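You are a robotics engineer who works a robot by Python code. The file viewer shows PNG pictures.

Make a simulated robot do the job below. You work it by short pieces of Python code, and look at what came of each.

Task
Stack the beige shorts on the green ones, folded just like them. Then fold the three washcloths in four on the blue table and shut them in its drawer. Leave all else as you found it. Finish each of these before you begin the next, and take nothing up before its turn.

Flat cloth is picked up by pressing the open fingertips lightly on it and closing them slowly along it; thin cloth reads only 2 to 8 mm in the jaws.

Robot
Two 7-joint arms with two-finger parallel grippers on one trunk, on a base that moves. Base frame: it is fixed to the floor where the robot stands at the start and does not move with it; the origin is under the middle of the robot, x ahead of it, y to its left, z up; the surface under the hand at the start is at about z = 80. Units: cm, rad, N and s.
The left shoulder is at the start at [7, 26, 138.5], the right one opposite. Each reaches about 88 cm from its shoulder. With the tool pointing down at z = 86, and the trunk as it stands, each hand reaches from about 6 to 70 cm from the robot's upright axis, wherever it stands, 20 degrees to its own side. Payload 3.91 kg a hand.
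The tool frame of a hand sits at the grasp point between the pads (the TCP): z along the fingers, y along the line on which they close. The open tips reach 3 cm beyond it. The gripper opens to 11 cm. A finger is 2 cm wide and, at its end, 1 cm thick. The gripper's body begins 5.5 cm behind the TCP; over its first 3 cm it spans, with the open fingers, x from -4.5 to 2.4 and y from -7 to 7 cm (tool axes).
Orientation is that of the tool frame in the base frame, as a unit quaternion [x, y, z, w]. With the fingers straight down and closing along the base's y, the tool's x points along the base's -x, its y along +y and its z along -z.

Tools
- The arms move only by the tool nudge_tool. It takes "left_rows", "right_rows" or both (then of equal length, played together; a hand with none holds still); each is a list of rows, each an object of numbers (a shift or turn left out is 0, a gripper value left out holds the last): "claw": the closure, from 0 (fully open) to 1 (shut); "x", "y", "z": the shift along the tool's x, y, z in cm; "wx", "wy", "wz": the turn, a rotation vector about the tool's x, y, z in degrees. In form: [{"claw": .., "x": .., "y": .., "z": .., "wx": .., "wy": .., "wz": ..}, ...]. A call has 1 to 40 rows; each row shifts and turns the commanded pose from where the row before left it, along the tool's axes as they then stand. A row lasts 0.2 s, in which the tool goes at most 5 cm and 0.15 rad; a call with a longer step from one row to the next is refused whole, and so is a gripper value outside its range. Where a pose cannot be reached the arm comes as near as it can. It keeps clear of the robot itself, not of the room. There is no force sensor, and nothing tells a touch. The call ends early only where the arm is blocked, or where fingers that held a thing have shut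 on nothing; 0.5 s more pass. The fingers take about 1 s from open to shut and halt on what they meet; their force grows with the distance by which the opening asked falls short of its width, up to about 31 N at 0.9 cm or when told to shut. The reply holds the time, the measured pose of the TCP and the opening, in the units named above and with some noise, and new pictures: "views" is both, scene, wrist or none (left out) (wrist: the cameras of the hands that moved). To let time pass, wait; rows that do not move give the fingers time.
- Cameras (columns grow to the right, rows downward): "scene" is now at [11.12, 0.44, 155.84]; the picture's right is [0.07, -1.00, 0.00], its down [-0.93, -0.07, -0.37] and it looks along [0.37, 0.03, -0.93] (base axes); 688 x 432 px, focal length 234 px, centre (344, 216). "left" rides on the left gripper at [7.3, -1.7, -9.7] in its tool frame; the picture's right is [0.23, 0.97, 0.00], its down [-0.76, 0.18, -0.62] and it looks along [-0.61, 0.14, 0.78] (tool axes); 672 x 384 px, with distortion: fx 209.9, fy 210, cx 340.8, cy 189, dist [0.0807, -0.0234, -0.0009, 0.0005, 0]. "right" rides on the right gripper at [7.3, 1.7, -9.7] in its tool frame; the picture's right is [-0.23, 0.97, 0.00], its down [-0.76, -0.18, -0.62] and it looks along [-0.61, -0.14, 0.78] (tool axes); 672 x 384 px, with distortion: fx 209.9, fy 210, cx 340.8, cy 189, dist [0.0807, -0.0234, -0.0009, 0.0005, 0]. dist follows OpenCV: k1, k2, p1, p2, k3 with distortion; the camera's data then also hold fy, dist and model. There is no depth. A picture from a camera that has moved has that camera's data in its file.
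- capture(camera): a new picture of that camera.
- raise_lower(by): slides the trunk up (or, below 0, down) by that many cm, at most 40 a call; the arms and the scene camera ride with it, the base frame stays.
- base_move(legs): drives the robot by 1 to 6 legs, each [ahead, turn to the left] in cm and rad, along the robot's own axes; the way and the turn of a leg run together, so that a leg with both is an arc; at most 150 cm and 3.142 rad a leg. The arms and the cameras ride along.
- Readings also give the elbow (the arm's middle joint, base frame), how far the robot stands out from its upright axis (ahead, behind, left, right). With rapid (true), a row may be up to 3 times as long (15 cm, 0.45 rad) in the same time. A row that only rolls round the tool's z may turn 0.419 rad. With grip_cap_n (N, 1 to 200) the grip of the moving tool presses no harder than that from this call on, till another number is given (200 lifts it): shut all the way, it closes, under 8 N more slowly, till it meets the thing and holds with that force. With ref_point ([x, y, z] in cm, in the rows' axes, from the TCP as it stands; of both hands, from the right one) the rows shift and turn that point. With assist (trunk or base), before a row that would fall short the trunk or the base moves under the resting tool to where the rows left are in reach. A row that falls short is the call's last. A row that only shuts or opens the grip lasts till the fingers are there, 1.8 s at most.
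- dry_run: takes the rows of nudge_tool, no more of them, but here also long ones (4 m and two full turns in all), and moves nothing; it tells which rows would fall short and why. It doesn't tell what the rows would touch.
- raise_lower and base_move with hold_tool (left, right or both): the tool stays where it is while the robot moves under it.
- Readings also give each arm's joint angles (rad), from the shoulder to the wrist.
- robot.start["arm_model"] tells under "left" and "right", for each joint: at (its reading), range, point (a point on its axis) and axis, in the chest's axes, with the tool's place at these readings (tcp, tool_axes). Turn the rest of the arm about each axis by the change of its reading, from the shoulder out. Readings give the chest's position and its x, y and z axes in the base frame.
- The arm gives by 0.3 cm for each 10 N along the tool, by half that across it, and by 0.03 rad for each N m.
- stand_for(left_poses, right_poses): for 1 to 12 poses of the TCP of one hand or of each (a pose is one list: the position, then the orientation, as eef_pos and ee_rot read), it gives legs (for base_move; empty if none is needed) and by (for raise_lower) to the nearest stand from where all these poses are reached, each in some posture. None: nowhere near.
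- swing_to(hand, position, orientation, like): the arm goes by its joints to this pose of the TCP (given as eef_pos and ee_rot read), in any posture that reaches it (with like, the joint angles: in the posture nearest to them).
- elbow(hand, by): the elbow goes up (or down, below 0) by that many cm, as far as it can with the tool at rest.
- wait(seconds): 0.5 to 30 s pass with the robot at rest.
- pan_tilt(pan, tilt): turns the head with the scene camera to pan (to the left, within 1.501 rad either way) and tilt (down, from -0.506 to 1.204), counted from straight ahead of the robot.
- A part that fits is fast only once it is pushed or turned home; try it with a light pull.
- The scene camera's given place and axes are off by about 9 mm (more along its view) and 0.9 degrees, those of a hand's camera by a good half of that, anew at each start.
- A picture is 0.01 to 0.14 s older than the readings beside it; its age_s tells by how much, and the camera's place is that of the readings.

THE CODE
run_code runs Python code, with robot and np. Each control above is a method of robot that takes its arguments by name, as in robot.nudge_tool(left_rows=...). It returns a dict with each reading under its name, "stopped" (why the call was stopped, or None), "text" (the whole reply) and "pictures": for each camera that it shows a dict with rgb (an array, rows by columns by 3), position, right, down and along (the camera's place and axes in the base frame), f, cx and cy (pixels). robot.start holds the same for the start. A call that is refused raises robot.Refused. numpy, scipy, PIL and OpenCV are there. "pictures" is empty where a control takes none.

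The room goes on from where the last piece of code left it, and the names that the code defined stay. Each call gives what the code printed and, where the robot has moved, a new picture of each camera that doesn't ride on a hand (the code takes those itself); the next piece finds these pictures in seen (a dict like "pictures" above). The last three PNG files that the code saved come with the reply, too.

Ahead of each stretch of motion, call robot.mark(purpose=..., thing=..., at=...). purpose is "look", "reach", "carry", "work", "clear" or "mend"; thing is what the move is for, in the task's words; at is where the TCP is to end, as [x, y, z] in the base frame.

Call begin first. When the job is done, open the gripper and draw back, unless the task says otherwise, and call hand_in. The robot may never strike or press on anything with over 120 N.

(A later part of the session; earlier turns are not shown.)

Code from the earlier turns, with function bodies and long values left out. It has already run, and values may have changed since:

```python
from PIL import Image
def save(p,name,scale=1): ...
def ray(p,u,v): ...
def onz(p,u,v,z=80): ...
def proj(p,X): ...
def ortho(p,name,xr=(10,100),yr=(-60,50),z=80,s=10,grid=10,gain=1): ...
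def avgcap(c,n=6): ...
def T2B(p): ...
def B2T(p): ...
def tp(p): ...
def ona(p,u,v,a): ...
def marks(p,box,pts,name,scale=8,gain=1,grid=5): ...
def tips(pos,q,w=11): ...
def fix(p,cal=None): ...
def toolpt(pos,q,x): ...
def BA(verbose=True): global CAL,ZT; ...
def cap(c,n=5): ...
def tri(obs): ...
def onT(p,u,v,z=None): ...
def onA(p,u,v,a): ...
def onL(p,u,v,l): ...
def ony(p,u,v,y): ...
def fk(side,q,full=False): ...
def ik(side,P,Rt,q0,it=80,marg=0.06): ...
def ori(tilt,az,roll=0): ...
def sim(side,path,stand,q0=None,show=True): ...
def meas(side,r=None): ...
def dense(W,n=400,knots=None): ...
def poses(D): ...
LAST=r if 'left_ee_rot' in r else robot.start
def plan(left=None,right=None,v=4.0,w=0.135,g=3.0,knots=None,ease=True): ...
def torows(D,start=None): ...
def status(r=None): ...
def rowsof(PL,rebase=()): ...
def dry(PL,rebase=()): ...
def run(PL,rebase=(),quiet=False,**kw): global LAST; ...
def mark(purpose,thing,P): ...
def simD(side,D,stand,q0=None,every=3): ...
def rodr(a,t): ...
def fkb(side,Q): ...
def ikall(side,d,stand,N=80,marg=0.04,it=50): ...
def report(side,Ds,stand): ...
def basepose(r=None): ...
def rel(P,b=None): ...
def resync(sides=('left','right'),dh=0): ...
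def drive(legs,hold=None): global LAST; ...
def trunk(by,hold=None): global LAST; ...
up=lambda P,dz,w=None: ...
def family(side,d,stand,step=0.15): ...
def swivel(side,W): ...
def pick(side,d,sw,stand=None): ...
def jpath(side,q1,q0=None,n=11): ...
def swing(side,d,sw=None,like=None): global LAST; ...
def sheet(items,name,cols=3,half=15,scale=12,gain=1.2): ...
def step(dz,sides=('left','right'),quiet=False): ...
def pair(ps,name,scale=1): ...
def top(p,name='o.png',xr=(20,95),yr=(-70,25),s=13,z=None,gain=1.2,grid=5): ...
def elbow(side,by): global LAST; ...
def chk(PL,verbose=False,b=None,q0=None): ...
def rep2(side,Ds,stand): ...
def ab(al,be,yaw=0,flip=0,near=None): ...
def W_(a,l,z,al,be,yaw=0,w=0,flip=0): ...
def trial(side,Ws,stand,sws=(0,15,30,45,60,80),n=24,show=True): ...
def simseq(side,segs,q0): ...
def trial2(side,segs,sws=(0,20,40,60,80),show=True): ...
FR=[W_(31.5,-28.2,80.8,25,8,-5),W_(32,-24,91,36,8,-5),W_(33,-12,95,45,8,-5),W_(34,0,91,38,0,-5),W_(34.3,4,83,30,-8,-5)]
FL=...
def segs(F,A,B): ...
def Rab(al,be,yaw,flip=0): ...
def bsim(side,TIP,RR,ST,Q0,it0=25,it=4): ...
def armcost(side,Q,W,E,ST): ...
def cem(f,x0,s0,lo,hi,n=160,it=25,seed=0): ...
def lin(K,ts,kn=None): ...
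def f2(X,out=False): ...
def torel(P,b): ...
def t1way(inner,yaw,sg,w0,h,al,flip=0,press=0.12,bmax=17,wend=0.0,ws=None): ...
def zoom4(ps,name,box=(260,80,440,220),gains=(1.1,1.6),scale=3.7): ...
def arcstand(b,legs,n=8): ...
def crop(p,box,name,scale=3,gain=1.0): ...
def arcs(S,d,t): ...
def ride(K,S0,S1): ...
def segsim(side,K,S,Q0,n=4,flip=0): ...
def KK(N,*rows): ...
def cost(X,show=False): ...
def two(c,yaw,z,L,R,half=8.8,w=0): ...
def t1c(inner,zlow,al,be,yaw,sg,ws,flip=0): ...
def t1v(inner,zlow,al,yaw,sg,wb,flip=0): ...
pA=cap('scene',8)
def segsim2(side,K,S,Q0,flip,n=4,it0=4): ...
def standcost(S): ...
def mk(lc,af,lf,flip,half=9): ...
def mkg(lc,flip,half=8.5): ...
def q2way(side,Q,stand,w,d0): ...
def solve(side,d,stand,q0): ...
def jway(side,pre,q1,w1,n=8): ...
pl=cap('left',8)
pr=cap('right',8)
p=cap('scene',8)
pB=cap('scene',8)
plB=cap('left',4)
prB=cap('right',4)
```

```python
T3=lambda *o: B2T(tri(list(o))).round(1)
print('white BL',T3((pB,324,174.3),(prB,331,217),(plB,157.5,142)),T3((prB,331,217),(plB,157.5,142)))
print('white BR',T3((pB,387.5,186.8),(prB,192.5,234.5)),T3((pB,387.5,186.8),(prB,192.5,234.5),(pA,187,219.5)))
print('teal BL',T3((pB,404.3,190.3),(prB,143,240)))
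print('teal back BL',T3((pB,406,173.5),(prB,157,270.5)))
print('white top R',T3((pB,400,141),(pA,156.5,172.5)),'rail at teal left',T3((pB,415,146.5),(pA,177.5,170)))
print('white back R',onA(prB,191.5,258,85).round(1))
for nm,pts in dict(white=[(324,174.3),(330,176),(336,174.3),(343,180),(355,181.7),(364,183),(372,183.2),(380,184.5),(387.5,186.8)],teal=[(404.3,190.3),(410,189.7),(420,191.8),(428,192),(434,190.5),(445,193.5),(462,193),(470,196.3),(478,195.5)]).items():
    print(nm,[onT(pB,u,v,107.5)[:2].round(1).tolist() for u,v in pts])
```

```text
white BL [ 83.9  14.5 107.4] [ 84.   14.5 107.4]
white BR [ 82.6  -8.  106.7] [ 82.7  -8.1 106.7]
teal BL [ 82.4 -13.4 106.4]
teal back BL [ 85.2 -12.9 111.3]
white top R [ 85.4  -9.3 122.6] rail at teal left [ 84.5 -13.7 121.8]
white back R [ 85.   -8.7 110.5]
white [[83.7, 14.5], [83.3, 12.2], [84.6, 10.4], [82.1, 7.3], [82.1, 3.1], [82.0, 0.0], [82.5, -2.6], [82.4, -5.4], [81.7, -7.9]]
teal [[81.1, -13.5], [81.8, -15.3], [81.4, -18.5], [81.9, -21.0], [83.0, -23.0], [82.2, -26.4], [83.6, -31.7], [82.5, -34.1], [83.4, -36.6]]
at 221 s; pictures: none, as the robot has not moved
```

```python
def back(P,d,w=None):
    P=np.array(P,float); P[:3]-=d*ori(*P[3:6])[:,2]
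    if w is not None: P[6]=w
    return P
GL=W_(84.7,12.2,109.6,121,2,-3,6,90); GR=W_(84.5,-5.7,109.1,121,-3,7,6,-90)
b=basepose()
for cz in (130,127,124):
    st=np.r_[b[:3],cz]; print(cz)
    rep2('left',[GL],st); rep2('right',[GR],st)
st=np.r_[b[:3],127]
family('left',back(GL,9),st); family('right',back(GR,9),st)
```

```text
130
  left [ 85.  12. 110. 121.] m0.13 sw31 [ 0.82 -0.02 -1.12  0.7   0.89  0.32 -0.75] elb [ 39.  20. 105.] sw range (np.float64(22.0), np.float64(36.0))
  right [ 84.  -6. 109. 121.] m0.20 sw41 [ 0.78  0.05 -1.33  0.87  1.26 -0.06 -0.94] elb [ 47. -27. 104.] sw range (np.float64(16.0), np.float64(45.0))
127
  left [ 85.  12. 110. 121.] m0.21 sw49 [ 0.92  0.06 -1.42  0.78  1.03  0.05 -0.61] elb [ 40.  23. 104.] sw range (np.float64(18.0), np.float64(95.0))
  right [ 84.  -6. 109. 121.] m0.25 sw43 [ 0.79  0.1  -1.28  1.03  1.21 -0.09 -1.05] elb [ 48. -29. 101.] sw range (np.float64(14.0), np.float64(54.0))
124
  left [ 85.  12. 110. 121.] m0.27 sw59 [ 1.    0.12 -1.54  0.9   1.06 -0.1  -0.6 ] elb [ 41.  25. 104.] sw range (np.float64(18.0), np.float64(104.0))
  right [ 84.  -6. 109. 121.] m0.28 sw42 [ 0.79  0.13 -1.21  1.16  1.16 -0.1  -1.16] elb [ 48. -30.  98.] sw range (np.float64(13.0), np.float64(55.0))
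left [ 77.  13. 105. 121.  -4.  92.]
  sw -26 [ 0.4  -0.36  0.33  1.24 -0.65  0.33 -2.05] elb [29.  8. 95.]
  sw -15 [ 0.37 -0.25  0.07  1.28 -0.39  0.39 -1.87] elb [28. 11. 94.]
  sw  -0 [ 0.38 -0.1  -0.24  1.3  -0.02  0.43 -1.61] elb [27. 16. 93.]
  sw  15 [ 0.44  0.03 -0.57  1.28  0.35  0.4  -1.36] elb [28. 20. 94.]
  sw  30 [ 0.55  0.13 -0.89  1.23  0.69  0.31 -1.12] elb [30. 24. 96.]
  sw  45 [ 0.69  0.19 -1.24  1.15  0.99  0.16 -0.9 ] elb [33. 27. 98.]
  sw  60 [ 0.82  0.21 -1.56  1.07  1.21 -0.03 -0.72] elb [ 36.  27. 101.]
  sw  74 [ 0.93  0.19 -1.87  1.    1.37 -0.24 -0.58] elb [ 38.  27. 104.]
right [ 77.  -7. 104. 121.   9. -93.]
  sw -26 [ 0.21 -0.36  0.03  1.45 -0.11  0.45 -2.04] elb [ 28. -19.  93.]
  sw -15 [ 0.22 -0.25 -0.18  1.45  0.15  0.44 -1.89] elb [ 30. -22.  92.]
  sw   1 [ 0.29 -0.09 -0.49  1.42  0.55  0.39 -1.66] elb [ 33. -26.  92.]
  sw  15 [ 0.39  0.03 -0.78  1.36  0.87  0.29 -1.47] elb [ 37. -29.  93.]
  sw  30 [ 0.52  0.11 -1.08  1.3   1.15  0.13 -1.3 ] elb [ 41. -31.  95.]
  sw  45 [ 0.65  0.15 -1.37  1.22  1.38 -0.06 -1.17] elb [ 44. -31.  97.]
at 221 s; pictures: none, as the robot has not moved
```

```python
CZ=126.; dz=b[3]-CZ
PRL=back(GL,10); PRR=back(GR,10); st=np.r_[b[:3],CZ]
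qL,sl=pick('left',PRL,38,st); qR,sr=pick('right',PRR,26,st); print(qL.round(2),sl,qR.round(2),sr)
jpath('right',qR,n=8); print(); jpath('left',qL,n=8)
```

```text
[ 0.6   0.19 -1.06  1.26  0.84  0.22 -1.03] 38.245163990858124 [ 0.47  0.1  -1.    1.37  1.08  0.17 -1.38] 26.117166037226415
tip [ 57.    4.4 101. ] cam [ 43.   -3.2 103.4] wr [ 42.6  -4.3 115.2] elb [ 43.9 -32.4 111.3]
tip [ 61.7   5.4 104. ] cam [ 48.   -3.2 103.3] wr [ 45.   -4.2 114.7] elb [ 43.2 -32.2 110.8]
tip [ 66.    5.1 107.2] cam [ 53.1  -3.9 103.7] wr [ 47.4  -4.3 114. ] elb [ 42.6 -31.9 110.4]
tip [ 69.7   3.8 110.3] cam [ 57.9  -5.5 104.7] wr [ 49.7  -4.8 113.2] elb [ 42.  -31.7 110. ]
tip [ 72.6   1.7 113.2] cam [ 61.8  -7.9 106.1] wr [ 51.9  -5.7 112.2] elb [ 41.3 -31.6 109.6]
tip [ 74.7  -1.  115.8] cam [ 64.6 -10.8 107.9] wr [ 54.   -6.8 111.1] elb [ 40.7 -31.4 109.2]
tip [ 75.8  -4.  117.9] cam [ 66.1 -14.  109.7] wr [ 55.8  -8.2 109.7] elb [ 40.  -31.3 108.8]
tip [ 76.   -7.  119.4] cam [ 66.3 -17.  111.4] wr [ 57.4  -9.9 108.1] elb [ 39.3 -31.2 108.4]

tip [ 63.2  21.3 101.1] cam [ 50.3  14.2 107.6] wr [ 47.7  21.3 116.8] elb [ 27.9  43.2 120.7]
tip [ 66.7  15.9 101.8] cam [ 51.6  12.8 106.3] wr [ 50.3  19.7 115.9] elb [ 28.8  41.1 119. ]
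tip [ 70.4  11.8 104. ] cam [ 54.4  12.5 104.9] wr [ 52.5  18.3 115. ] elb [ 29.5  38.9 117.4]
tip [ 73.8   9.4 107.1] cam [ 58.5  13.  103.7] wr [ 54.4  17.3 114. ] elb [ 30.1  36.5 115.9]
tip [ 76.4   8.6 110.7] cam [ 63.2  14.4 103.7] wr [ 55.9  16.4 112.9] elb [ 30.5  34.1 114.6]
tip [ 77.8   9.3 114.3] cam [ 66.9  16.9 105.3] wr [ 56.9  15.7 111.6] elb [ 30.8  31.5 113.3]
tip [ 77.8  10.9 117.5] cam [ 68.   19.9 108.2] wr [ 57.4  15.  110.2] elb [ 30.9  28.9 112.2]
tip [ 76.1  12.8 119.9] cam [ 65.7  22.  111.7] wr [ 57.3  14.2 108.6] elb [ 30.9  26.2 111.2]
at 221 s; pictures: none, as the robot has not moved
```

```python
mark('reach','white washcloth',GR)
swing('right',up(PRR,dz),like=qR); mark('reach','white washcloth',GL); swing('left',up(PRL,dz),like=qL)
trunk(-float(dz))
p=cap('scene',6); pl=cap('left',4); pr=cap('right',4); pair([pl,pr],'w.png')
```

```text
Traceback (most recent call last):
  File "code144", line 2, in <module>
    swing('right',up(PRR,dz),like=qR); mark('reach','white washcloth',GL); swing('left',up(PRL,dz),like=qL)
    ~~~~~^^^^^^^^^^^^^^^^^^^^^^^^^^^^
  File "code24", line 6, in swing
    LAST=robot.swing_to(hand=side,position=[float(x) for x in p],orientation=[float(x) for x in Rot.from_matrix(R).as_quat()],like=[float(x) for x in like])
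Refused: it found no way there; nothing moved
at 221 s; pictures: scene
```

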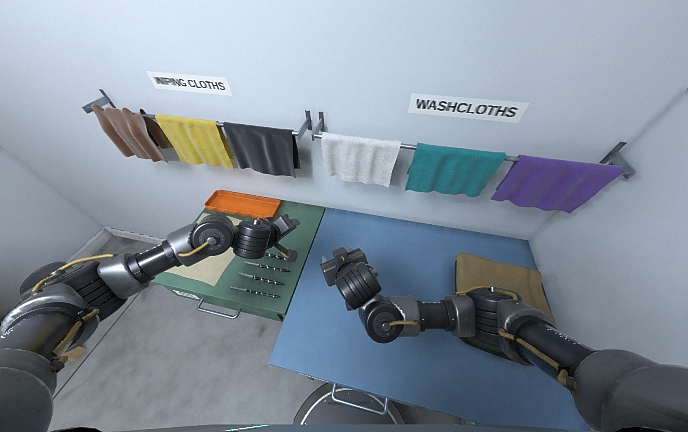

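```python
Lw=jway('left',[],qL,6); Rw=jway('right',[],qR,6)
PL=plan(right=Rw,v=4,w=0.145); chk(PL,4); r=dry(PL)
PL=plan(left=Lw,v=4,w=0.145); chk(PL,5); r=dry(PL)
PL=plan(left=Lw,right=Rw,v=4,w=0.145); r=dry(PL)
```

```text
right n 15 err 0.0 elbow l -32..-31 zmin 111 end [ 45. -32. 112.] wrist lmin -11 amax 57 camz 103.3 j2min 0.16 margin j5 0.06 qend [ 0.66  0.17 -1.41  1.27  1.41 -0.08 -1.2 ]
   [ 57.   4. 101.  50.  31.  -6.   6.] [ 0.65  0.17 -1.59  1.87  1.   -1.34  0.23] [ 44. -32. 111.]
   [ 66.   5. 107.  72.  27. -27.   6.] [ 0.84  0.18 -1.78  1.71  1.16 -1.06  0.02] [ 49. -32. 116.]
   [ 73.   2. 113.  93.  19. -52.   6.] [ 0.88  0.17 -1.82  1.51  1.41 -0.77 -0.44] [ 50. -31. 117.]
   [ 76.  -4. 118. 111.  12. -77.   6.] [ 0.73  0.17 -1.55  1.36  1.41 -0.33 -0.94] [ 46. -32. 113.]
  !! right arm may change posture
rows 15
every row is in reach
left n 23 err 0.0 elbow l 28..43 zmin 118 end [ 37.  28. 118.] wrist lmin 14 amax 58 camz 103.5 j2min 0.22 margin j5 0.12 qend [ 0.91  0.22 -1.79  1.09  1.35 -0.2  -0.66]
   [ 63.  21. 101.  45.  -0. -45.   6.] [ 0.8   0.69 -1.15  1.88 -0.66 -1.    2.49] [ 28.  43. 121.]
   [ 70.  13. 103.  58. -19. -27.   6.] [ 0.88  0.6  -1.35  1.72 -0.19 -0.67  1.71] [ 31.  41. 121.]
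   [ 75.   9. 109.  79. -22.   6.   6.] [ 0.93  0.49 -1.52  1.56  0.32 -0.42  0.95] [ 34.  38. 121.]
   [ 78.   9. 114.  98. -17.  42.   6.] [ 0.94  0.39 -1.66  1.38  0.78 -0.28  0.27] [ 36.  34. 120.]
   [ 77.  12. 118. 114.  -9.  76.   6.] [ 0.93  0.27 -1.76  1.19  1.18 -0.21 -0.35] [ 37.  30. 119.]
rows 23
every row is in reach
rows 23
every row is in reach
at 221 s; pictures: scene
```

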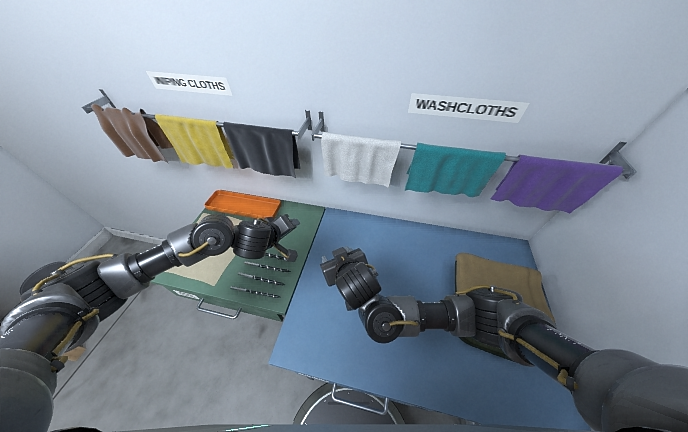

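```python
mark('reach','white washcloth',GL)
run(PL)
```

```text
left tip [ 76.15  12.67 119.9 ] err [ 0.   -0.16 -0.03] rot [0.2 0.1 0.2] w 6.02 elb [ 36.  28. 116.] q [ 0.84  0.23 -1.62  1.13  1.25 -0.08 -0.74]
right tip [ 76.09  -7.16 119.36] err [ 0.06 -0.15 -0.08] rot [ 0.2 -0.1  0.1] w 5.88 elb [ 41. -32. 110.] q [ 0.53  0.13 -1.14  1.33  1.2   0.09 -1.3 ]
base [ 8.2 -9.9] 12.1 chest z 141.51 t 225.6 stopped None
at 226 s; pictures: scene
```

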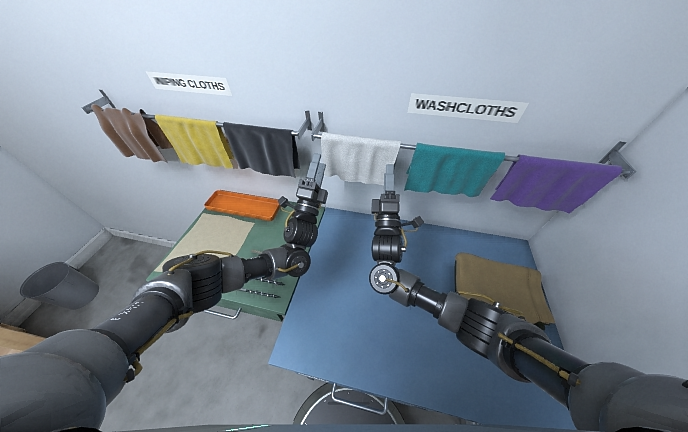

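```python
trunk(-13.5)
p=cap('scene',6); pl=cap('left',4); pr=cap('right',4); pair([pl,pr],'w.png'); marks(p,(295,130,435,240),[],'a.png',scale=8,gain=1.0)
```

```text
left tip [ 76.14  12.71 106.5 ] err [-0.01 -0.12  0.09] rot [0.1 0.1 0.2] w 6.02 elb [ 36.  28. 103.] q [ 0.84  0.23 -1.62  1.13  1.25 -0.09 -0.74]
right tip [ 76.01  -7.13 106.01] err [-0.02 -0.12  0.09] rot [ 0.3 -0.   0.1] w 5.88 elb [ 41. -32.  96.] q [ 0.53  0.13 -1.14  1.34  1.2   0.09 -1.31]
base [ 8.2 -9.9] 12.1 chest z 127.99 t 227.9 stopped None
at 228 s; pictures: scene, w.png, a.png
```

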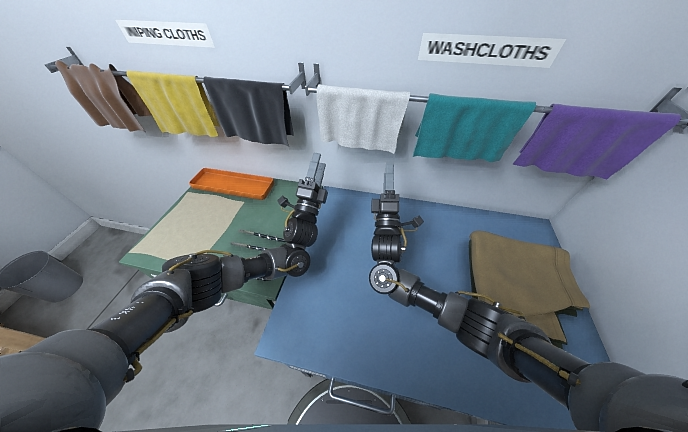

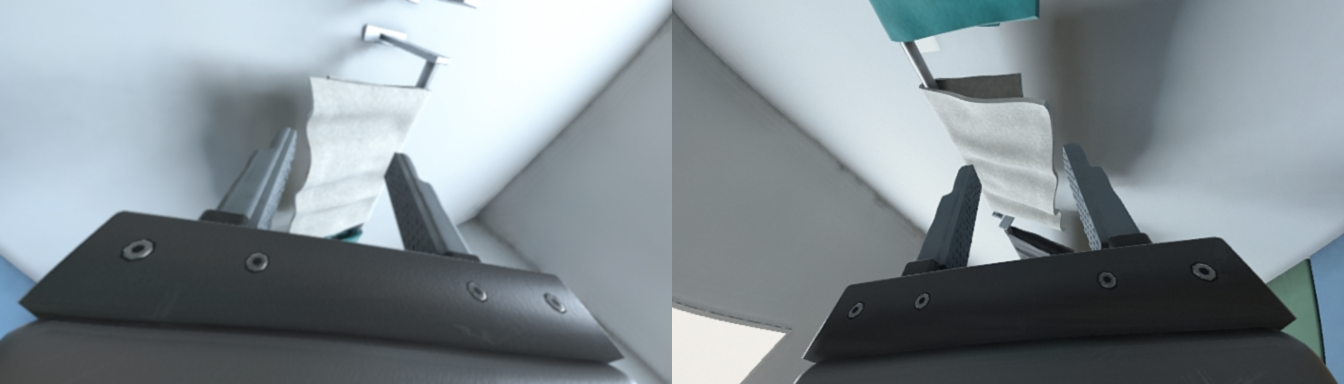

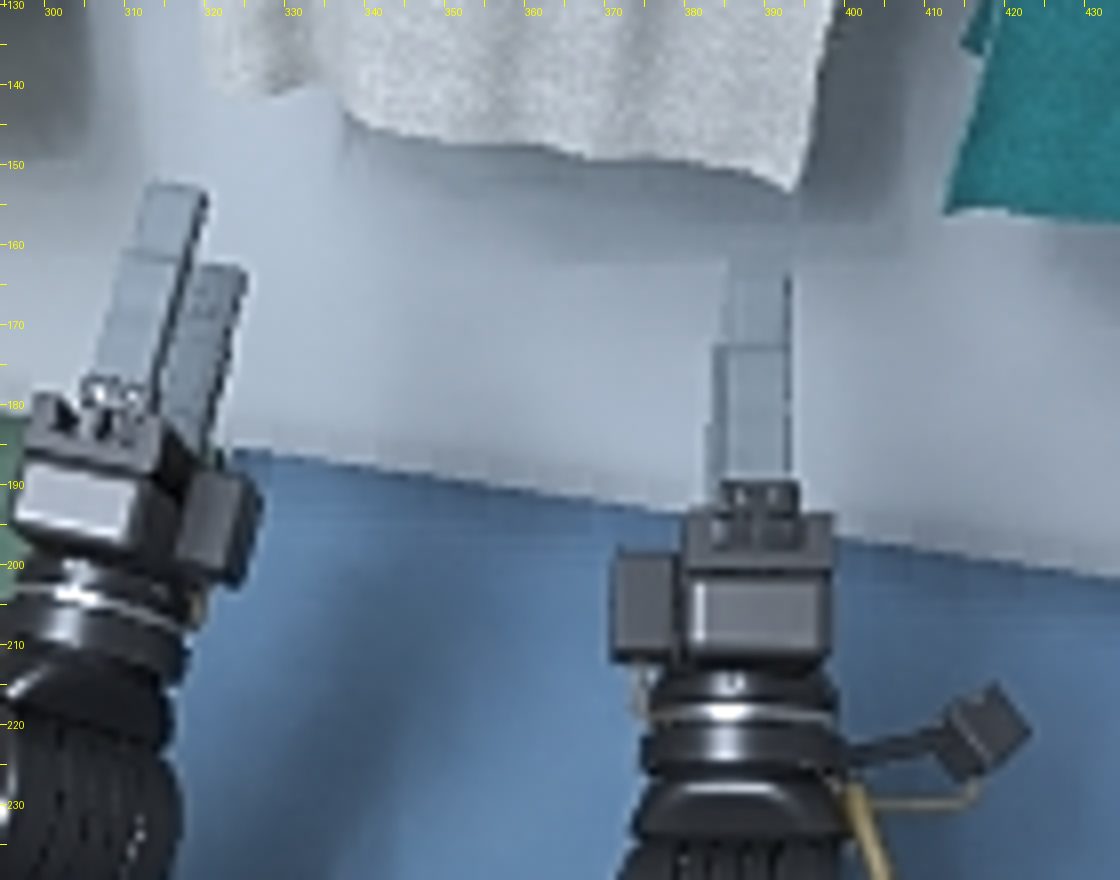

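```python
def curve3(p1,pts1,p2,poly2):
    poly2=np.array(poly2,float); t=np.linspace(0,len(poly2)-1,200); P2=np.stack([np.interp(t,np.arange(len(poly2)),poly2[:,i]) for i in range(2)],1)
    q1,q2=fix(p1),fix(p2); out=[]
    D2=np.array([ray(q2,u,v) for u,v in P2])
    for u,v in pts1:
        d=ray(q1,u,v); n=np.cross(d,D2); dist=np.abs(n@(q2['position']-q1['position']))/np.linalg.norm(n,axis=1); i=dist.argmin()
        out.append(np.r_[B2T(tri([(p1,u,v),(p2,*P2[i])])),dist[i]])
    return np.array(out).round(1)
a=marks(pl,(280,60,440,240),[],None,scale=4.5,gain=0.9,grid=10); b_=marks(pr,(240,60,400,240),[],None,scale=4.5,gain=1.2,grid=10)
im=Image.new('RGB',(1440,810)); im.paste(a,(0,0)); im.paste(b_,(720,0)); im.save('a.png')
```

```text
at 228 s; pictures: a.png
```

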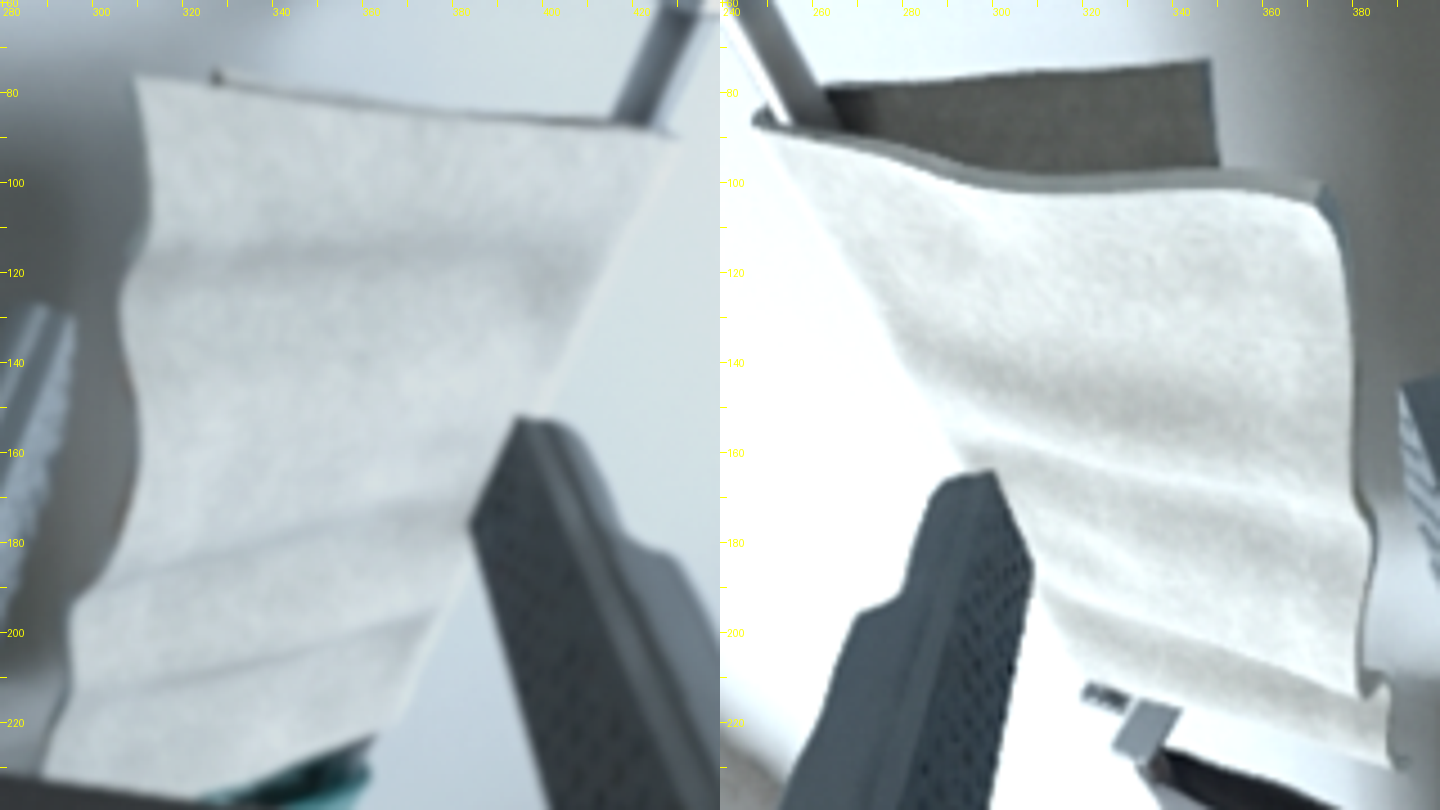

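```python
print(curve3(p,[(322,139.5),(325,140.7),(329,141.2),(334,140),(338,144)],pl,[(309.5,76),(312.5,95),(312,112),(306,126),(310,150),(309,172)]))
print(curve3(p,[(393.8,153.3),(390,152),(386,150.7),(380,150),(372,149.5)],pr,[(373,101),(377,115),(379,140),(380,168),(384,178)]))
print(T3((p,322,139.5),(pl,309.5,76)),T3((p,393.8,153.3),(pr,373,101)), 'back R',onL(pr,348,73,-8.7).round(1),onA(pr,348,73,85.3).round(1))
```

```text
[[ 84.   14.  107.7   0. ]
 [ 83.4  12.9 107.7   0. ]
 [ 83.4  11.7 107.7   0. ]
 [ 84.2  10.3 107.8   0. ]
 [ 82.5   8.6 107.7   0. ]]
[[ 82.4  -8.2 106.7   0. ]
 [ 82.8  -7.  106.8   0. ]
 [ 83.   -5.8 106.9   0. ]
 [ 83.   -4.1 106.9   0. ]
 [ 82.6  -1.7 107.    0. ]]
[ 84.3  14.3 107.6] [ 82.4  -8.2 106.7] back R [ 86.8  -8.7 111.3] [ 85.3  -9.3 110.3]
at 228 s; pictures: none, as the robot has not moved
```

```python
GL=W_(84.8,12.3,110.0,121,2,-3,6,90); GR=W_(84.4,-6.2,109.15,121,-3,7,6,-90)
PL=plan(left=[back(GL,5),GL],right=[back(GR,5),GR],v=2.2)
ok=chk(PL); r=dry(PL)
if 'every row' in r['text']:
    mark('reach','white washcloth',GL); run(PL)
    p=cap('scene',3); pl=cap('left',3); pr=cap('right',3); pair([pl,pr],'w.png'); marks(p,(295,90,435,200),[],'a.png',scale=7,gain=1.0)
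```

```text
left n 6 err 0.0 elbow l 22..28 zmin 103 end [ 40.  22. 106.] wrist lmin 14 amax 66 camz 98.2 j2min 0.04 margin j5 0.23 qend [ 0.94  0.04 -1.5   0.7   1.08  0.01 -0.52]
right n 6 err 0.0 elbow l -32..-28 zmin 96 end [ 46. -28. 100.] wrist lmin -11 amax 66 camz 97.8 j2min 0.07 margin j5 0.28 qend [ 0.69  0.07 -1.04  1.07  1.07  0.09 -1.16]
rows 6
every row is in reach
left tip [ 84.83  12.15 110.04] err [ 0.03 -0.15  0.04] rot [0.1 0.1 0.2] w 6.02 elb [ 40.  22. 106.] q [ 0.94  0.04 -1.48  0.72  1.06  0.02 -0.55]
right tip [ 84.39  -6.33 109.15] err [-0.01 -0.13 -0.  ] rot [ 0.3 -0.   0.1] w 5.88 elb [ 46. -28. 100.] q [ 0.68  0.07 -1.03  1.08  1.06  0.1  -1.17]
base [ 8.2 -9.9] 12.1 chest z 127.98 t 229.5 stopped None
at 230 s; pictures: scene, w.png, a.png
```

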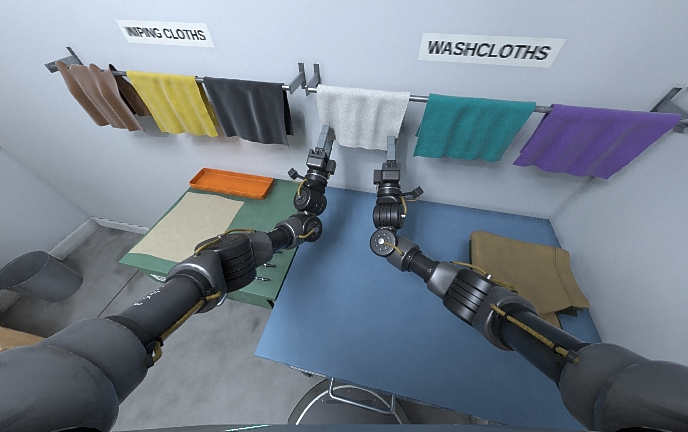

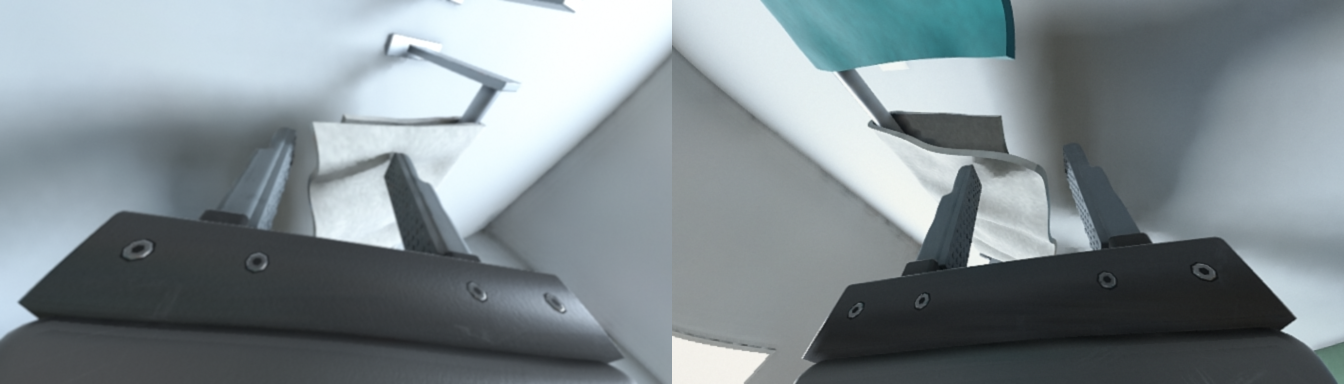

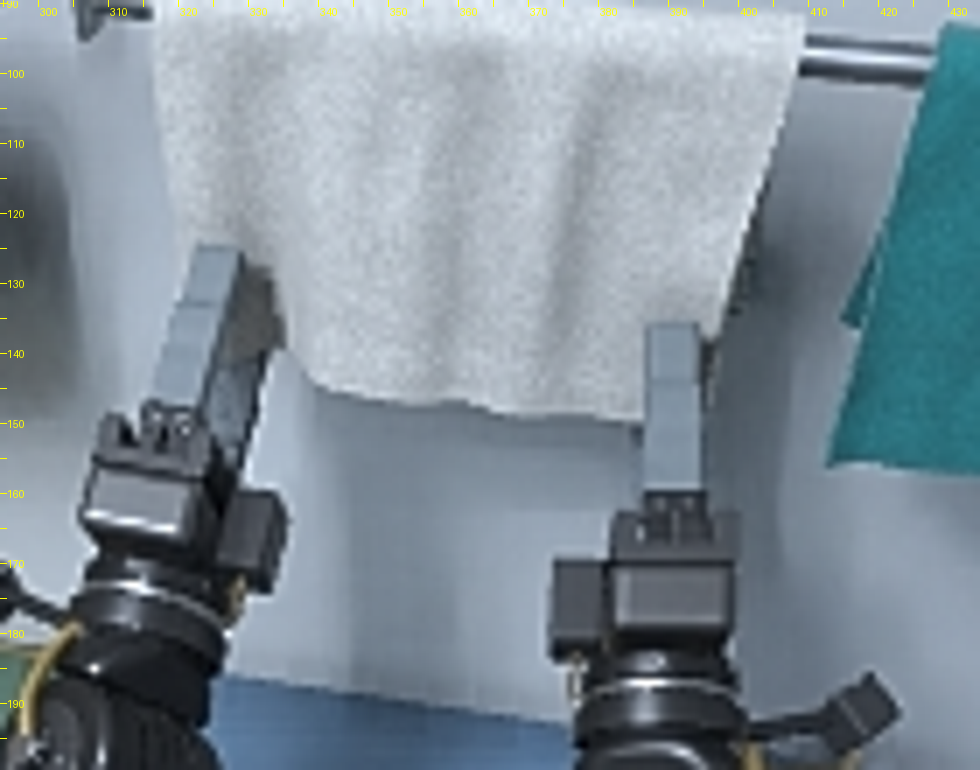

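```python
def nrm(P,d,w):
    P=np.array(P,float); y=ori(*P[3:6])[:,1]; y=y*np.sign(y[2]); P[:3]+=d*y; P[6]=w; return P
PL=plan(left=[nrm(GL,0.9,4.2),nrm(GL,0.7,2),nrm(GL,0.4,0)],right=[nrm(GR,0.9,4.2),nrm(GR,0.7,2),nrm(GR,0.4,0)],g=0.9,ease=False)
run(PL)
p=cap('scene',3); pl=cap('left',3); pr=cap('right',3)
def hands2(pl,pr,name='a.png',box=(230,60,470,270),scale=3,gain=1.0):
    a=marks(pl,box,[],None,scale=scale,gain=gain,grid=10); b_=marks(pr,box,[],None,scale=scale,gain=gain*1.25,grid=10)
    im=Image.new('RGB',(2*a.width,a.height)); im.paste(a,(0,0)); im.paste(b_,(a.width,0)); im.save(name)
hands2(pl,pr)
```

```text
left tip [ 84.63  12.19 110.34] err [ 0.04 -0.11 -0.01] rot [0.1 0.2 0.2] w 0.3 elb [ 40.  23. 106.] q [ 0.94  0.06 -1.48  0.76  1.06  0.   -0.57]
right tip [ 84.24  -6.29 109.46] err [ 0.05 -0.08 -0.03] rot [0.3 0.2 0.1] w 0.34 elb [ 46. -29. 100.] q [ 0.68  0.07 -1.03  1.1   1.06  0.08 -1.18]
base [ 8.2 -9.9] 12.1 chest z 127.99 t 232.5 stopped None
at 233 s; pictures: scene, a.png
```

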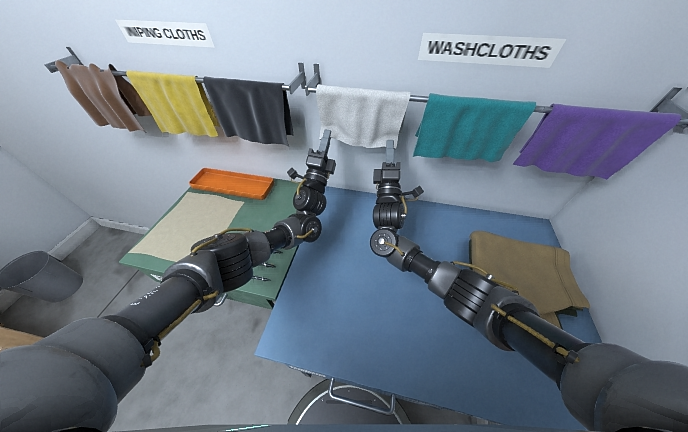

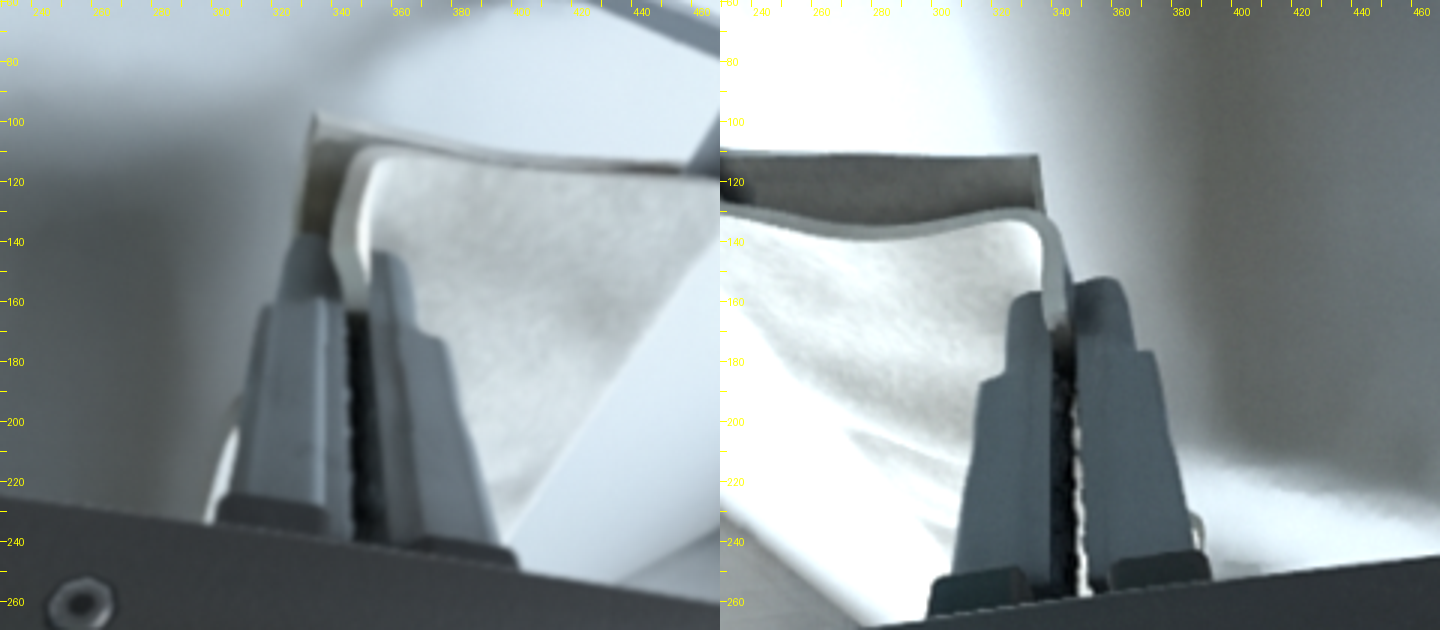

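```python
mark('carry','white washcloth',W_(64,13.5,93,60,0,0,0,90))
drive([[-15,0]])
p=cap('scene',2); pl=cap('left',2); pr=cap('right',2); pair([pl,pr],'w.png')
def pairW(a,lc,z,al,half,yl=0,yr=0,bl=0,br=0,w=0,fl=90,fr=-90):
    return W_(a,lc+half,z,al,bl,yl,w,fl),W_(a,lc-half,z,al,br,yr,w,fr)
K=[pairW(60,1.5,109,112,9.5,-3,10),pairW(50,3.5,108.5,92,9.7,-3,17,0,5),pairW(46,4.3,107.5,80,9.7,-2,19,0,8)]
PL=plan(left=[k[0] for k in K],right=[k[1] for k in K],v=2.5); chk(PL,3); r=dry(PL)
```

```text
left tip [ 70.21   8.99 110.25] err [0. 0. 0.] rot [-0.  0.  0.] w 0.3 elb [ 26.  20. 106.] q [ 0.94  0.06 -1.48  0.76  1.06  0.   -0.57]
right tip [ 69.8   -9.54 109.38] err [0. 0. 0.] rot [ 0.  0. -0.] w 0.34 elb [ 31. -32. 100.] q [ 0.68  0.07 -1.03  1.11  1.06  0.08 -1.18]
base [ -6.  -13.2] 12.0 chest z 127.99 t 234.7 stopped None
left n 12 err 0.0 elbow l 20..39 zmin 105 end [ 14.  38. 106.] wrist lmin 10 amax 51 camz 101.8 j2min 0.06 margin j5 0.15 qend [ 0.81  0.65 -1.57  2.34  1.32 -0.99 -1.47]
   [ 70.   9. 110. 121.  -4.  92.   0.] [ 0.94  0.06 -1.48  0.76  1.06  0.   -0.57] [ 26.  20. 106.]
   [ 65.  10. 109. 117.  -3.  91.   0.] [ 0.91  0.26 -1.57  1.21  1.12 -0.18 -0.74] [ 23.  27. 105.]
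   [ 58.  11. 109. 109.  -3.  90.   0.] [ 0.88  0.45 -1.62  1.65  1.17 -0.38 -0.96] [ 19.  33. 105.]
   [ 51.  13. 109.  95.  -3.  90.   0.] [ 0.86  0.61 -1.63  2.06  1.19 -0.66 -1.17] [ 16.  38. 106.]
   [ 46.  14. 107.  80.  -2.  90.   0.] [ 0.81  0.65 -1.57  2.34  1.32 -0.99 -1.47] [ 14.  38. 106.]
right n 12 err 0.0 elbow l -36..-28 zmin 92 end [ 16. -28.  92.] wrist lmin -13 amax 51 camz 101.3 j2min -0.11 margin j5 0.06 qend [ 0.27 -0.11 -1.05  2.27  1.41 -0.74 -2.29]
   [ 70. -10. 109. 121.   9. -93.   0.] [ 0.68  0.07 -1.03  1.1   1.06  0.08 -1.18] [ 31. -32. 100.]
   [ 65.  -9. 109. 117.   9. -92.   0.] [ 0.6   0.12 -1.09  1.39  1.11 -0.05 -1.34] [ 29. -34.  97.]
   [ 58.  -8. 109. 109.  11. -89.   0.] [ 0.5   0.14 -1.14  1.71  1.17 -0.23 -1.55] [ 26. -36.  95.]
   [ 51.  -6. 109.  95.  16. -86.   0.] [ 0.41  0.1  -1.16  2.04  1.25 -0.5  -1.84] [ 22. -35.  94.]
   [ 46.  -5. 107.  80.  20. -82.   0.] [ 0.27 -0.11 -1.05  2.27  1.41 -0.74 -2.29] [ 16. -28.  92.]
  !! right arm may change posture
rows 12
every row is in reach
at 236 s; pictures: scene, w.png
```

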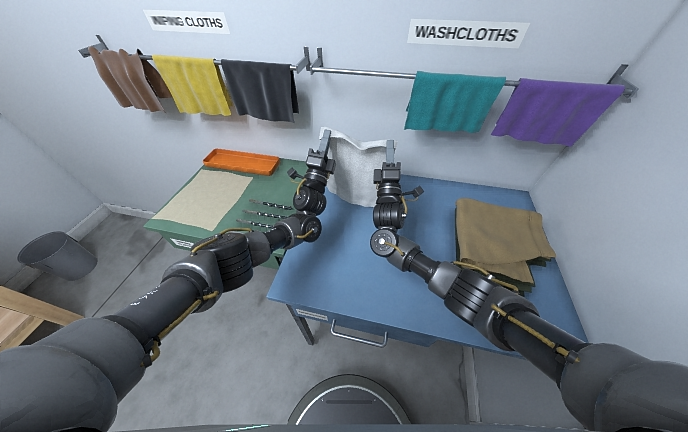

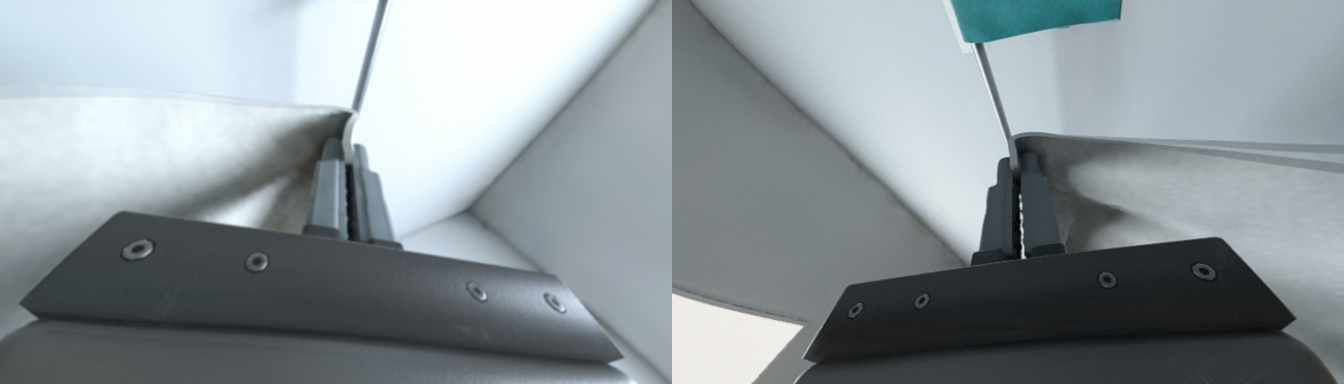

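```python
p=cap('scene',6); marks(p,(305,115,415,220),[],'a.png',scale=8,gain=1.0)
def mklay(af,lc,half,fl,fr,k0,L=27,wb=1):
    S=basepose(); q00={s:np.array(LAST[s+'_joint angles']) for s in ('left','right')}
    def cost(X,show=False):
        N=len(X); S1=np.tile(S,(N,1)); c=0; out={}
        for j,s in enumerate(('left','right')):
            a2,b2,y2,a3,b3,y3,a4,b4,y4=X[:,9*j:9+9*j].T; sg=1 if s=='left' else -1; l=lc+sg*half
            K=KK(N,k0[s],[af-3,l,80.5+L,a2,b2,y2],[af+13.5,l,94,a3,b3,y3],[af+2,l,81.7,a4,b4,y4])
            Q,W,E,ST=segsim2(s,K,S1,np.tile(q00[s],(N,1)),fl if s=='left' else fr,7); c=c+armcost(s,Q,W,E,ST)+np.maximum(0,0.06-Q[:,:,1].min(1))**2*30
            c=c+4e-4*(wb*(b4**2+y4**2)+(a4-41)**2+.3*(b2**2+y2**2+b3**2+y3**2)+.2*(a2-75)**2+.2*(a3-55)**2); out[s]=K[0]
            if show:
                print(s); print(K[0].round(0))
                for q,w,e in list(zip(Q[0],W[0],E[0]))[::7]: print('  ',q.round(2),w[3].round(0),w[5].round(0),round(e,2))
        return out if show else c
    return cost
k0={'left':[70.2,9,110.2,121,2,9],'right':[69.8,-9.5,109.4,121,-3,7]}; k0['left'][5]=-3
x0=[80,0,-5,58,0,0,41,0,0]+[80,8,20,58,5,10,41,0,5]; s0=[10,8,8,10,8,8,4,6,6]*2; lo=[35,-35,-35,30,-35,-35,20,-25,-25]*2; hi=[115,35,35,90,35,35,46,25,25]*2
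for af,lc in ((52,4),(55,4),(55,2)):
    f=mklay(af,lc,9.9,90,-90,k0); bb=cem(f,x0,s0,lo,hi,n=160,it=20); print(af,lc,bb[0]); o=f(bb[1][None],True)
```

```text
52 4 0.30699090628228204
left
[[ 70.   9. 110. 121.   2.  -3.]
 [ 49.  14. 108. 113.   0. -14.]
 [ 66.  14.  94.  67.   1.  -1.]
 [ 54.  14.  82.  41.  -2.   0.]]
   [ 0.94  0.06 -1.48  0.75  1.07  0.02 -0.56] [ 26.  19. 106.] [51. 10. 99.] 0.0
   [ 0.82  0.67 -1.76  1.85  1.22 -0.12 -0.9 ] [ 13.  39. 106.] [29. 19. 99.] 0.0
   [ 1.07  0.46 -1.58  1.45  0.13 -0.78 -0.22] [ 23.  34. 111.] [ 45.  14. 103.] 0.0
   [ 0.92  0.51 -1.39  1.56 -0.51 -0.86  0.14] [ 19.  35. 108.] [39. 14. 98.] 0.0
right
[[ 70. -10. 109. 121.  -3.   7.]
 [ 49.  -6. 108.  89.   4.  22.]
 [ 66.  -6.  94.  59.   7.  12.]
 [ 54.  -6.  82.  42.  -1.   1.]]
   [ 0.68  0.07 -1.03  1.1   1.06  0.09 -1.19] [ 31. -32. 100.] [ 51. -12.  98.] 0.0
   [ 0.38  0.13 -1.16  2.17  1.22 -0.67 -1.9 ] [ 22. -36.  93.] [ 29. -14. 108.] 0.0
   [ 0.56  0.08 -0.76  1.54  0.44 -1.06 -1.14] [ 28. -34.  97.] [ 47. -11. 105.] 0.0
   [ 0.58  0.05 -1.22  1.43  0.98 -1.38 -1.17] [ 27. -32.  97.] [39. -6. 98.] 0.0
55 4 0.20153965597485698
left
[[ 70.   9. 110. 121.   2.  -3.]
 [ 52.  14. 108. 109.  -1.  -8.]
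 [ 68.  14.  94.  63.   1.  -2.]
 [ 57.  14.  82.  41.   1.   1.]]
   [ 0.94  0.06 -1.48  0.75  1.07  0.02 -0.56] [ 26.  19. 106.] [51. 10. 99.] 0.0
   [ 0.83  0.61 -1.7   1.84  1.2  -0.29 -0.95] [ 15.  38. 106.] [ 31.  17. 100.] 0.0
   [ 1.1   0.4  -1.49  1.31 -0.07 -0.7  -0.14] [ 25.  32. 112.] [ 49.  14. 104.] 0.0
   [ 0.95  0.44 -1.37  1.43 -0.53 -0.85  0.11] [ 21.  33. 108.] [43. 13. 98.] 0.0
right
[[ 70. -10. 109. 121.  -3.   7.]
 [ 52.  -6. 108.  87.   8.  19.]
 [ 68.  -6.  94.  56.   7.  13.]
 [ 57.  -6.  82.  42.  -1.   1.]]
   [ 0.68  0.07 -1.03  1.1   1.06  0.09 -1.19] [ 31. -32. 100.] [ 51. -12.  98.] 0.0
   [ 0.42  0.09 -1.09  2.08  1.22 -0.71 -1.81] [ 23. -34.  94.] [ 31. -13. 109.] 0.0
   [ 0.61  0.06 -0.64  1.44  0.23 -1.04 -1.07] [ 30. -33.  98.] [ 51. -11. 106.] 0.0
   [ 0.59  0.05 -1.12  1.37  0.75 -1.33 -1.03] [ 28. -32.  97.] [42. -6. 98.] 0.0
55 2 0.18391323042771093
left
[[ 70.   9. 110. 121.   2.  -3.]
 [ 52.  12. 108. 108.   2.  -8.]
 [ 68.  12.  94.  64.   2.  -1.]
 [ 57.  12.  82.  41.  -1.   0.]]
   [ 0.94  0.06 -1.48  0.75  1.07  0.02 -0.56] [ 26.  19. 106.] [51. 10. 99.] 0.0
   [ 0.84  0.58 -1.71  1.84  1.2  -0.3  -1.01] [ 16.  37. 106.] [ 31.  15. 101.] 0.0
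   [ 1.07  0.36 -1.46  1.31 -0.02 -0.75 -0.22] [ 25.  31. 111.] [ 49.  12. 104.] 0.0
   [ 0.89  0.41 -1.28  1.43 -0.53 -0.87  0.04] [ 21.  32. 106.] [43. 12. 98.] 0.0
right
[[ 70. -10. 109. 121.  -3.   7.]
 [ 52.  -8. 108.  86.   4.  20.]
 [ 68.  -8.  94.  57.   5.   9.]
 [ 57.  -8.  82.  41.   1.  -1.]]
   [ 0.68  0.07 -1.03  1.1   1.06  0.09 -1.19] [ 31. -32. 100.] [ 51. -12.  98.] 0.0
   [ 0.42  0.16 -1.09  2.15  1.2  -0.78 -1.86] [ 24. -37.  94.] [ 31. -16. 109.] 0.0
   [ 0.6   0.06 -0.69  1.45  0.42 -1.07 -1.17] [ 29. -33.  98.] [ 50. -12. 106.] 0.0
   [ 0.54  0.06 -1.04  1.41  0.83 -1.32 -1.15] [ 27. -32.  96.] [43. -8. 98.] 0.0
at 240 s; pictures: a.png
```

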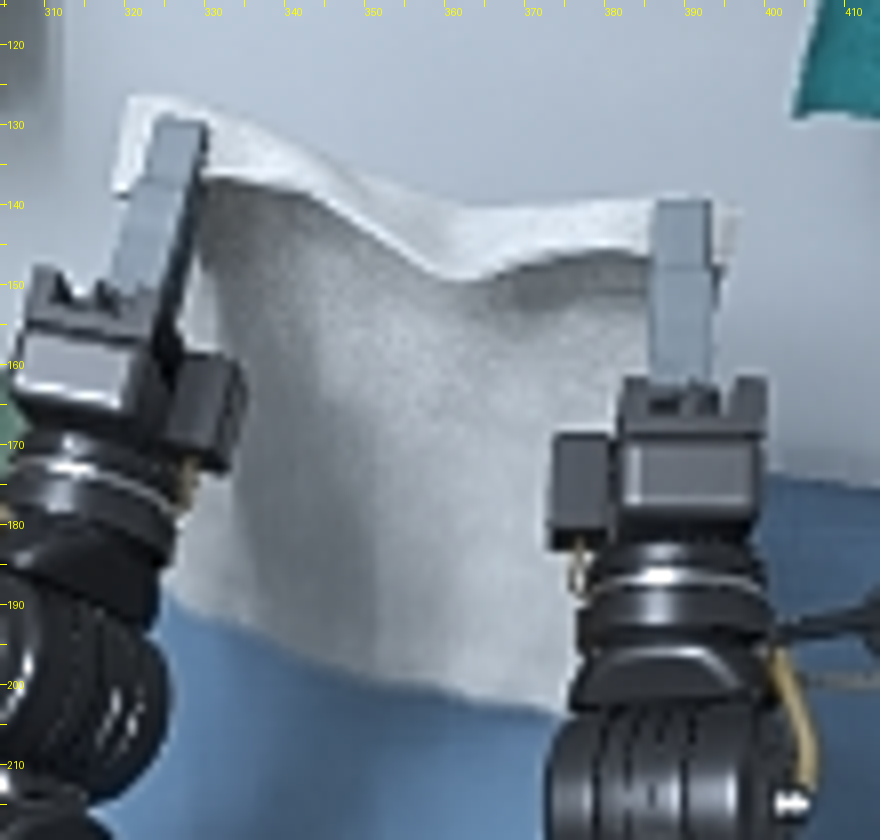

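```python
print([onA(p,352,199,a).round(1) for a in (69,71,72.5)])
lc=3.5; h=9.65; af=54
def LR(a,z,L,R,w=0,lc_=None,h_=None):
    l=lc if lc_ is None else lc_; hh=h if h_ is None else h_
    return W_(a,l+hh,z,*L,w,FL),W_(a,l-hh,z,*R,w,FR)
FL,FR=90,-90
K=[LR(60,109,(115,1,-6),(104,2,14),0,1.8,9.5),LR(51,107,(106,0,-9),(87,6,20)),LR(54.5,103.8,(97,0,-7),(80,6,18)),LR(61,98.8,(80,0,-4),(68,6,15)),LR(67.3,93.2,(64,1,-2),(57,6,12))]
PL=plan(left=[k[0] for k in K],right=[k[1] for k in K],v=2.3); ok=chk(PL); r=dry(PL)
print(np.round(PL['left'][:,[0,2]],1).tolist())
```

```text
[array([69. ,  1. , 83.9]), array([71. ,  1.3, 81.8]), array([72.5,  1.6, 80.3])]
left n 19 err 0.0 elbow l 20..38 zmin 105 end [ 24.  32. 111.] wrist lmin 10 amax 51 camz 97.8 j2min 0.06 margin j5 0.28 qend [ 1.07  0.41 -1.49  1.35 -0.01 -0.73 -0.19]
right n 19 err 0.0 elbow l -37..-32 zmin 94 end [ 29. -32.  97.] wrist lmin -15 amax 51 camz 98.3 j2min 0.05 margin j5 0.25 qend [ 0.57  0.05 -0.67  1.47  0.36 -1.04 -1.16]
rows 19
every row is in reach
[[70.2, 110.3], [69.1, 110.2], [66.9, 109.9], [64.7, 109.7], [62.5, 109.4], [60.3, 109.1], [58.2, 108.7], [56.0, 108.4], [53.8, 108.0], [51.6, 107.5], [51.9, 105.8], [53.8, 104.4], [55.6, 102.9], [57.5, 101.5], [59.4, 100.1], [61.2, 98.6], [63.0, 97.1], [64.7, 95.6], [66.5, 94.0], [67.3, 93.2]]
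at 240 s; pictures: scene
```

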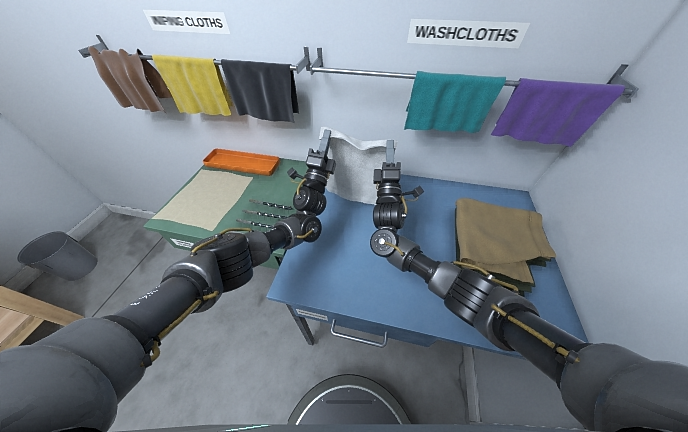

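```python
K=[LR(60,110.5,(115,1,-6),(104,2,14),0,1.8,9.5),LR(51,110,(106,0,-9),(89,6,20)),LR(53.8,106.3,(98,0,-7),(81,6,18)),LR(60.5,101,(81,0,-4),(69,6,15)),LR(68,94.3,(64,1,-2),(57,6,12))]
PL=plan(left=[k[0] for k in K],right=[k[1] for k in K],v=2.2); ok=chk(PL); r=dry(PL)
if 'every row' in r['text']:
    mark('work','white washcloth',K[-1][0]); run(PL)
    p=cap('scene',4); pl=cap('left',3); pr=cap('right',3); pair([pl,pr],'w.png'); top(p,'o.png',xr=(35,90),yr=(-20,25),s=16,z=80.2,gain=1.0)
```

```text
left n 21 err 0.0 elbow l 20..39 zmin 106 end [ 24.  32. 112.] wrist lmin 10 amax 51 camz 98.9 j2min 0.06 margin j5 0.30 qend [ 1.09  0.4  -1.48  1.34 -0.05 -0.73 -0.17]
right n 21 err 0.0 elbow l -37..-31 zmin 94 end [ 28. -31.  98.] wrist lmin -15 amax 51 camz 99.4 j2min 0.01 margin j5 0.21 qend [ 0.57  0.01 -0.61  1.46  0.36 -1.04 -1.23]
rows 21
every row is in reach
left tip [67.95 13.13 94.39] err [-0.05 -0.02  0.09] rot [ 0.  -0.3  0.1] w 0.28 elb [ 24.  32. 111.] q [ 1.08  0.4  -1.46  1.34 -0.04 -0.73 -0.19]
right tip [67.9  -6.15 94.39] err [-0.1  -0.    0.09] rot [ 0.1 -0.1  0.2] w 0.32 elb [ 28. -30.  97.] q [ 0.56 -0.02 -0.57  1.46  0.39 -1.03 -1.31]
base [ -6.  -13.2] 12.0 chest z 127.91 t 244.7 stopped None
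at 245 s; pictures: scene, w.png, o.png
```

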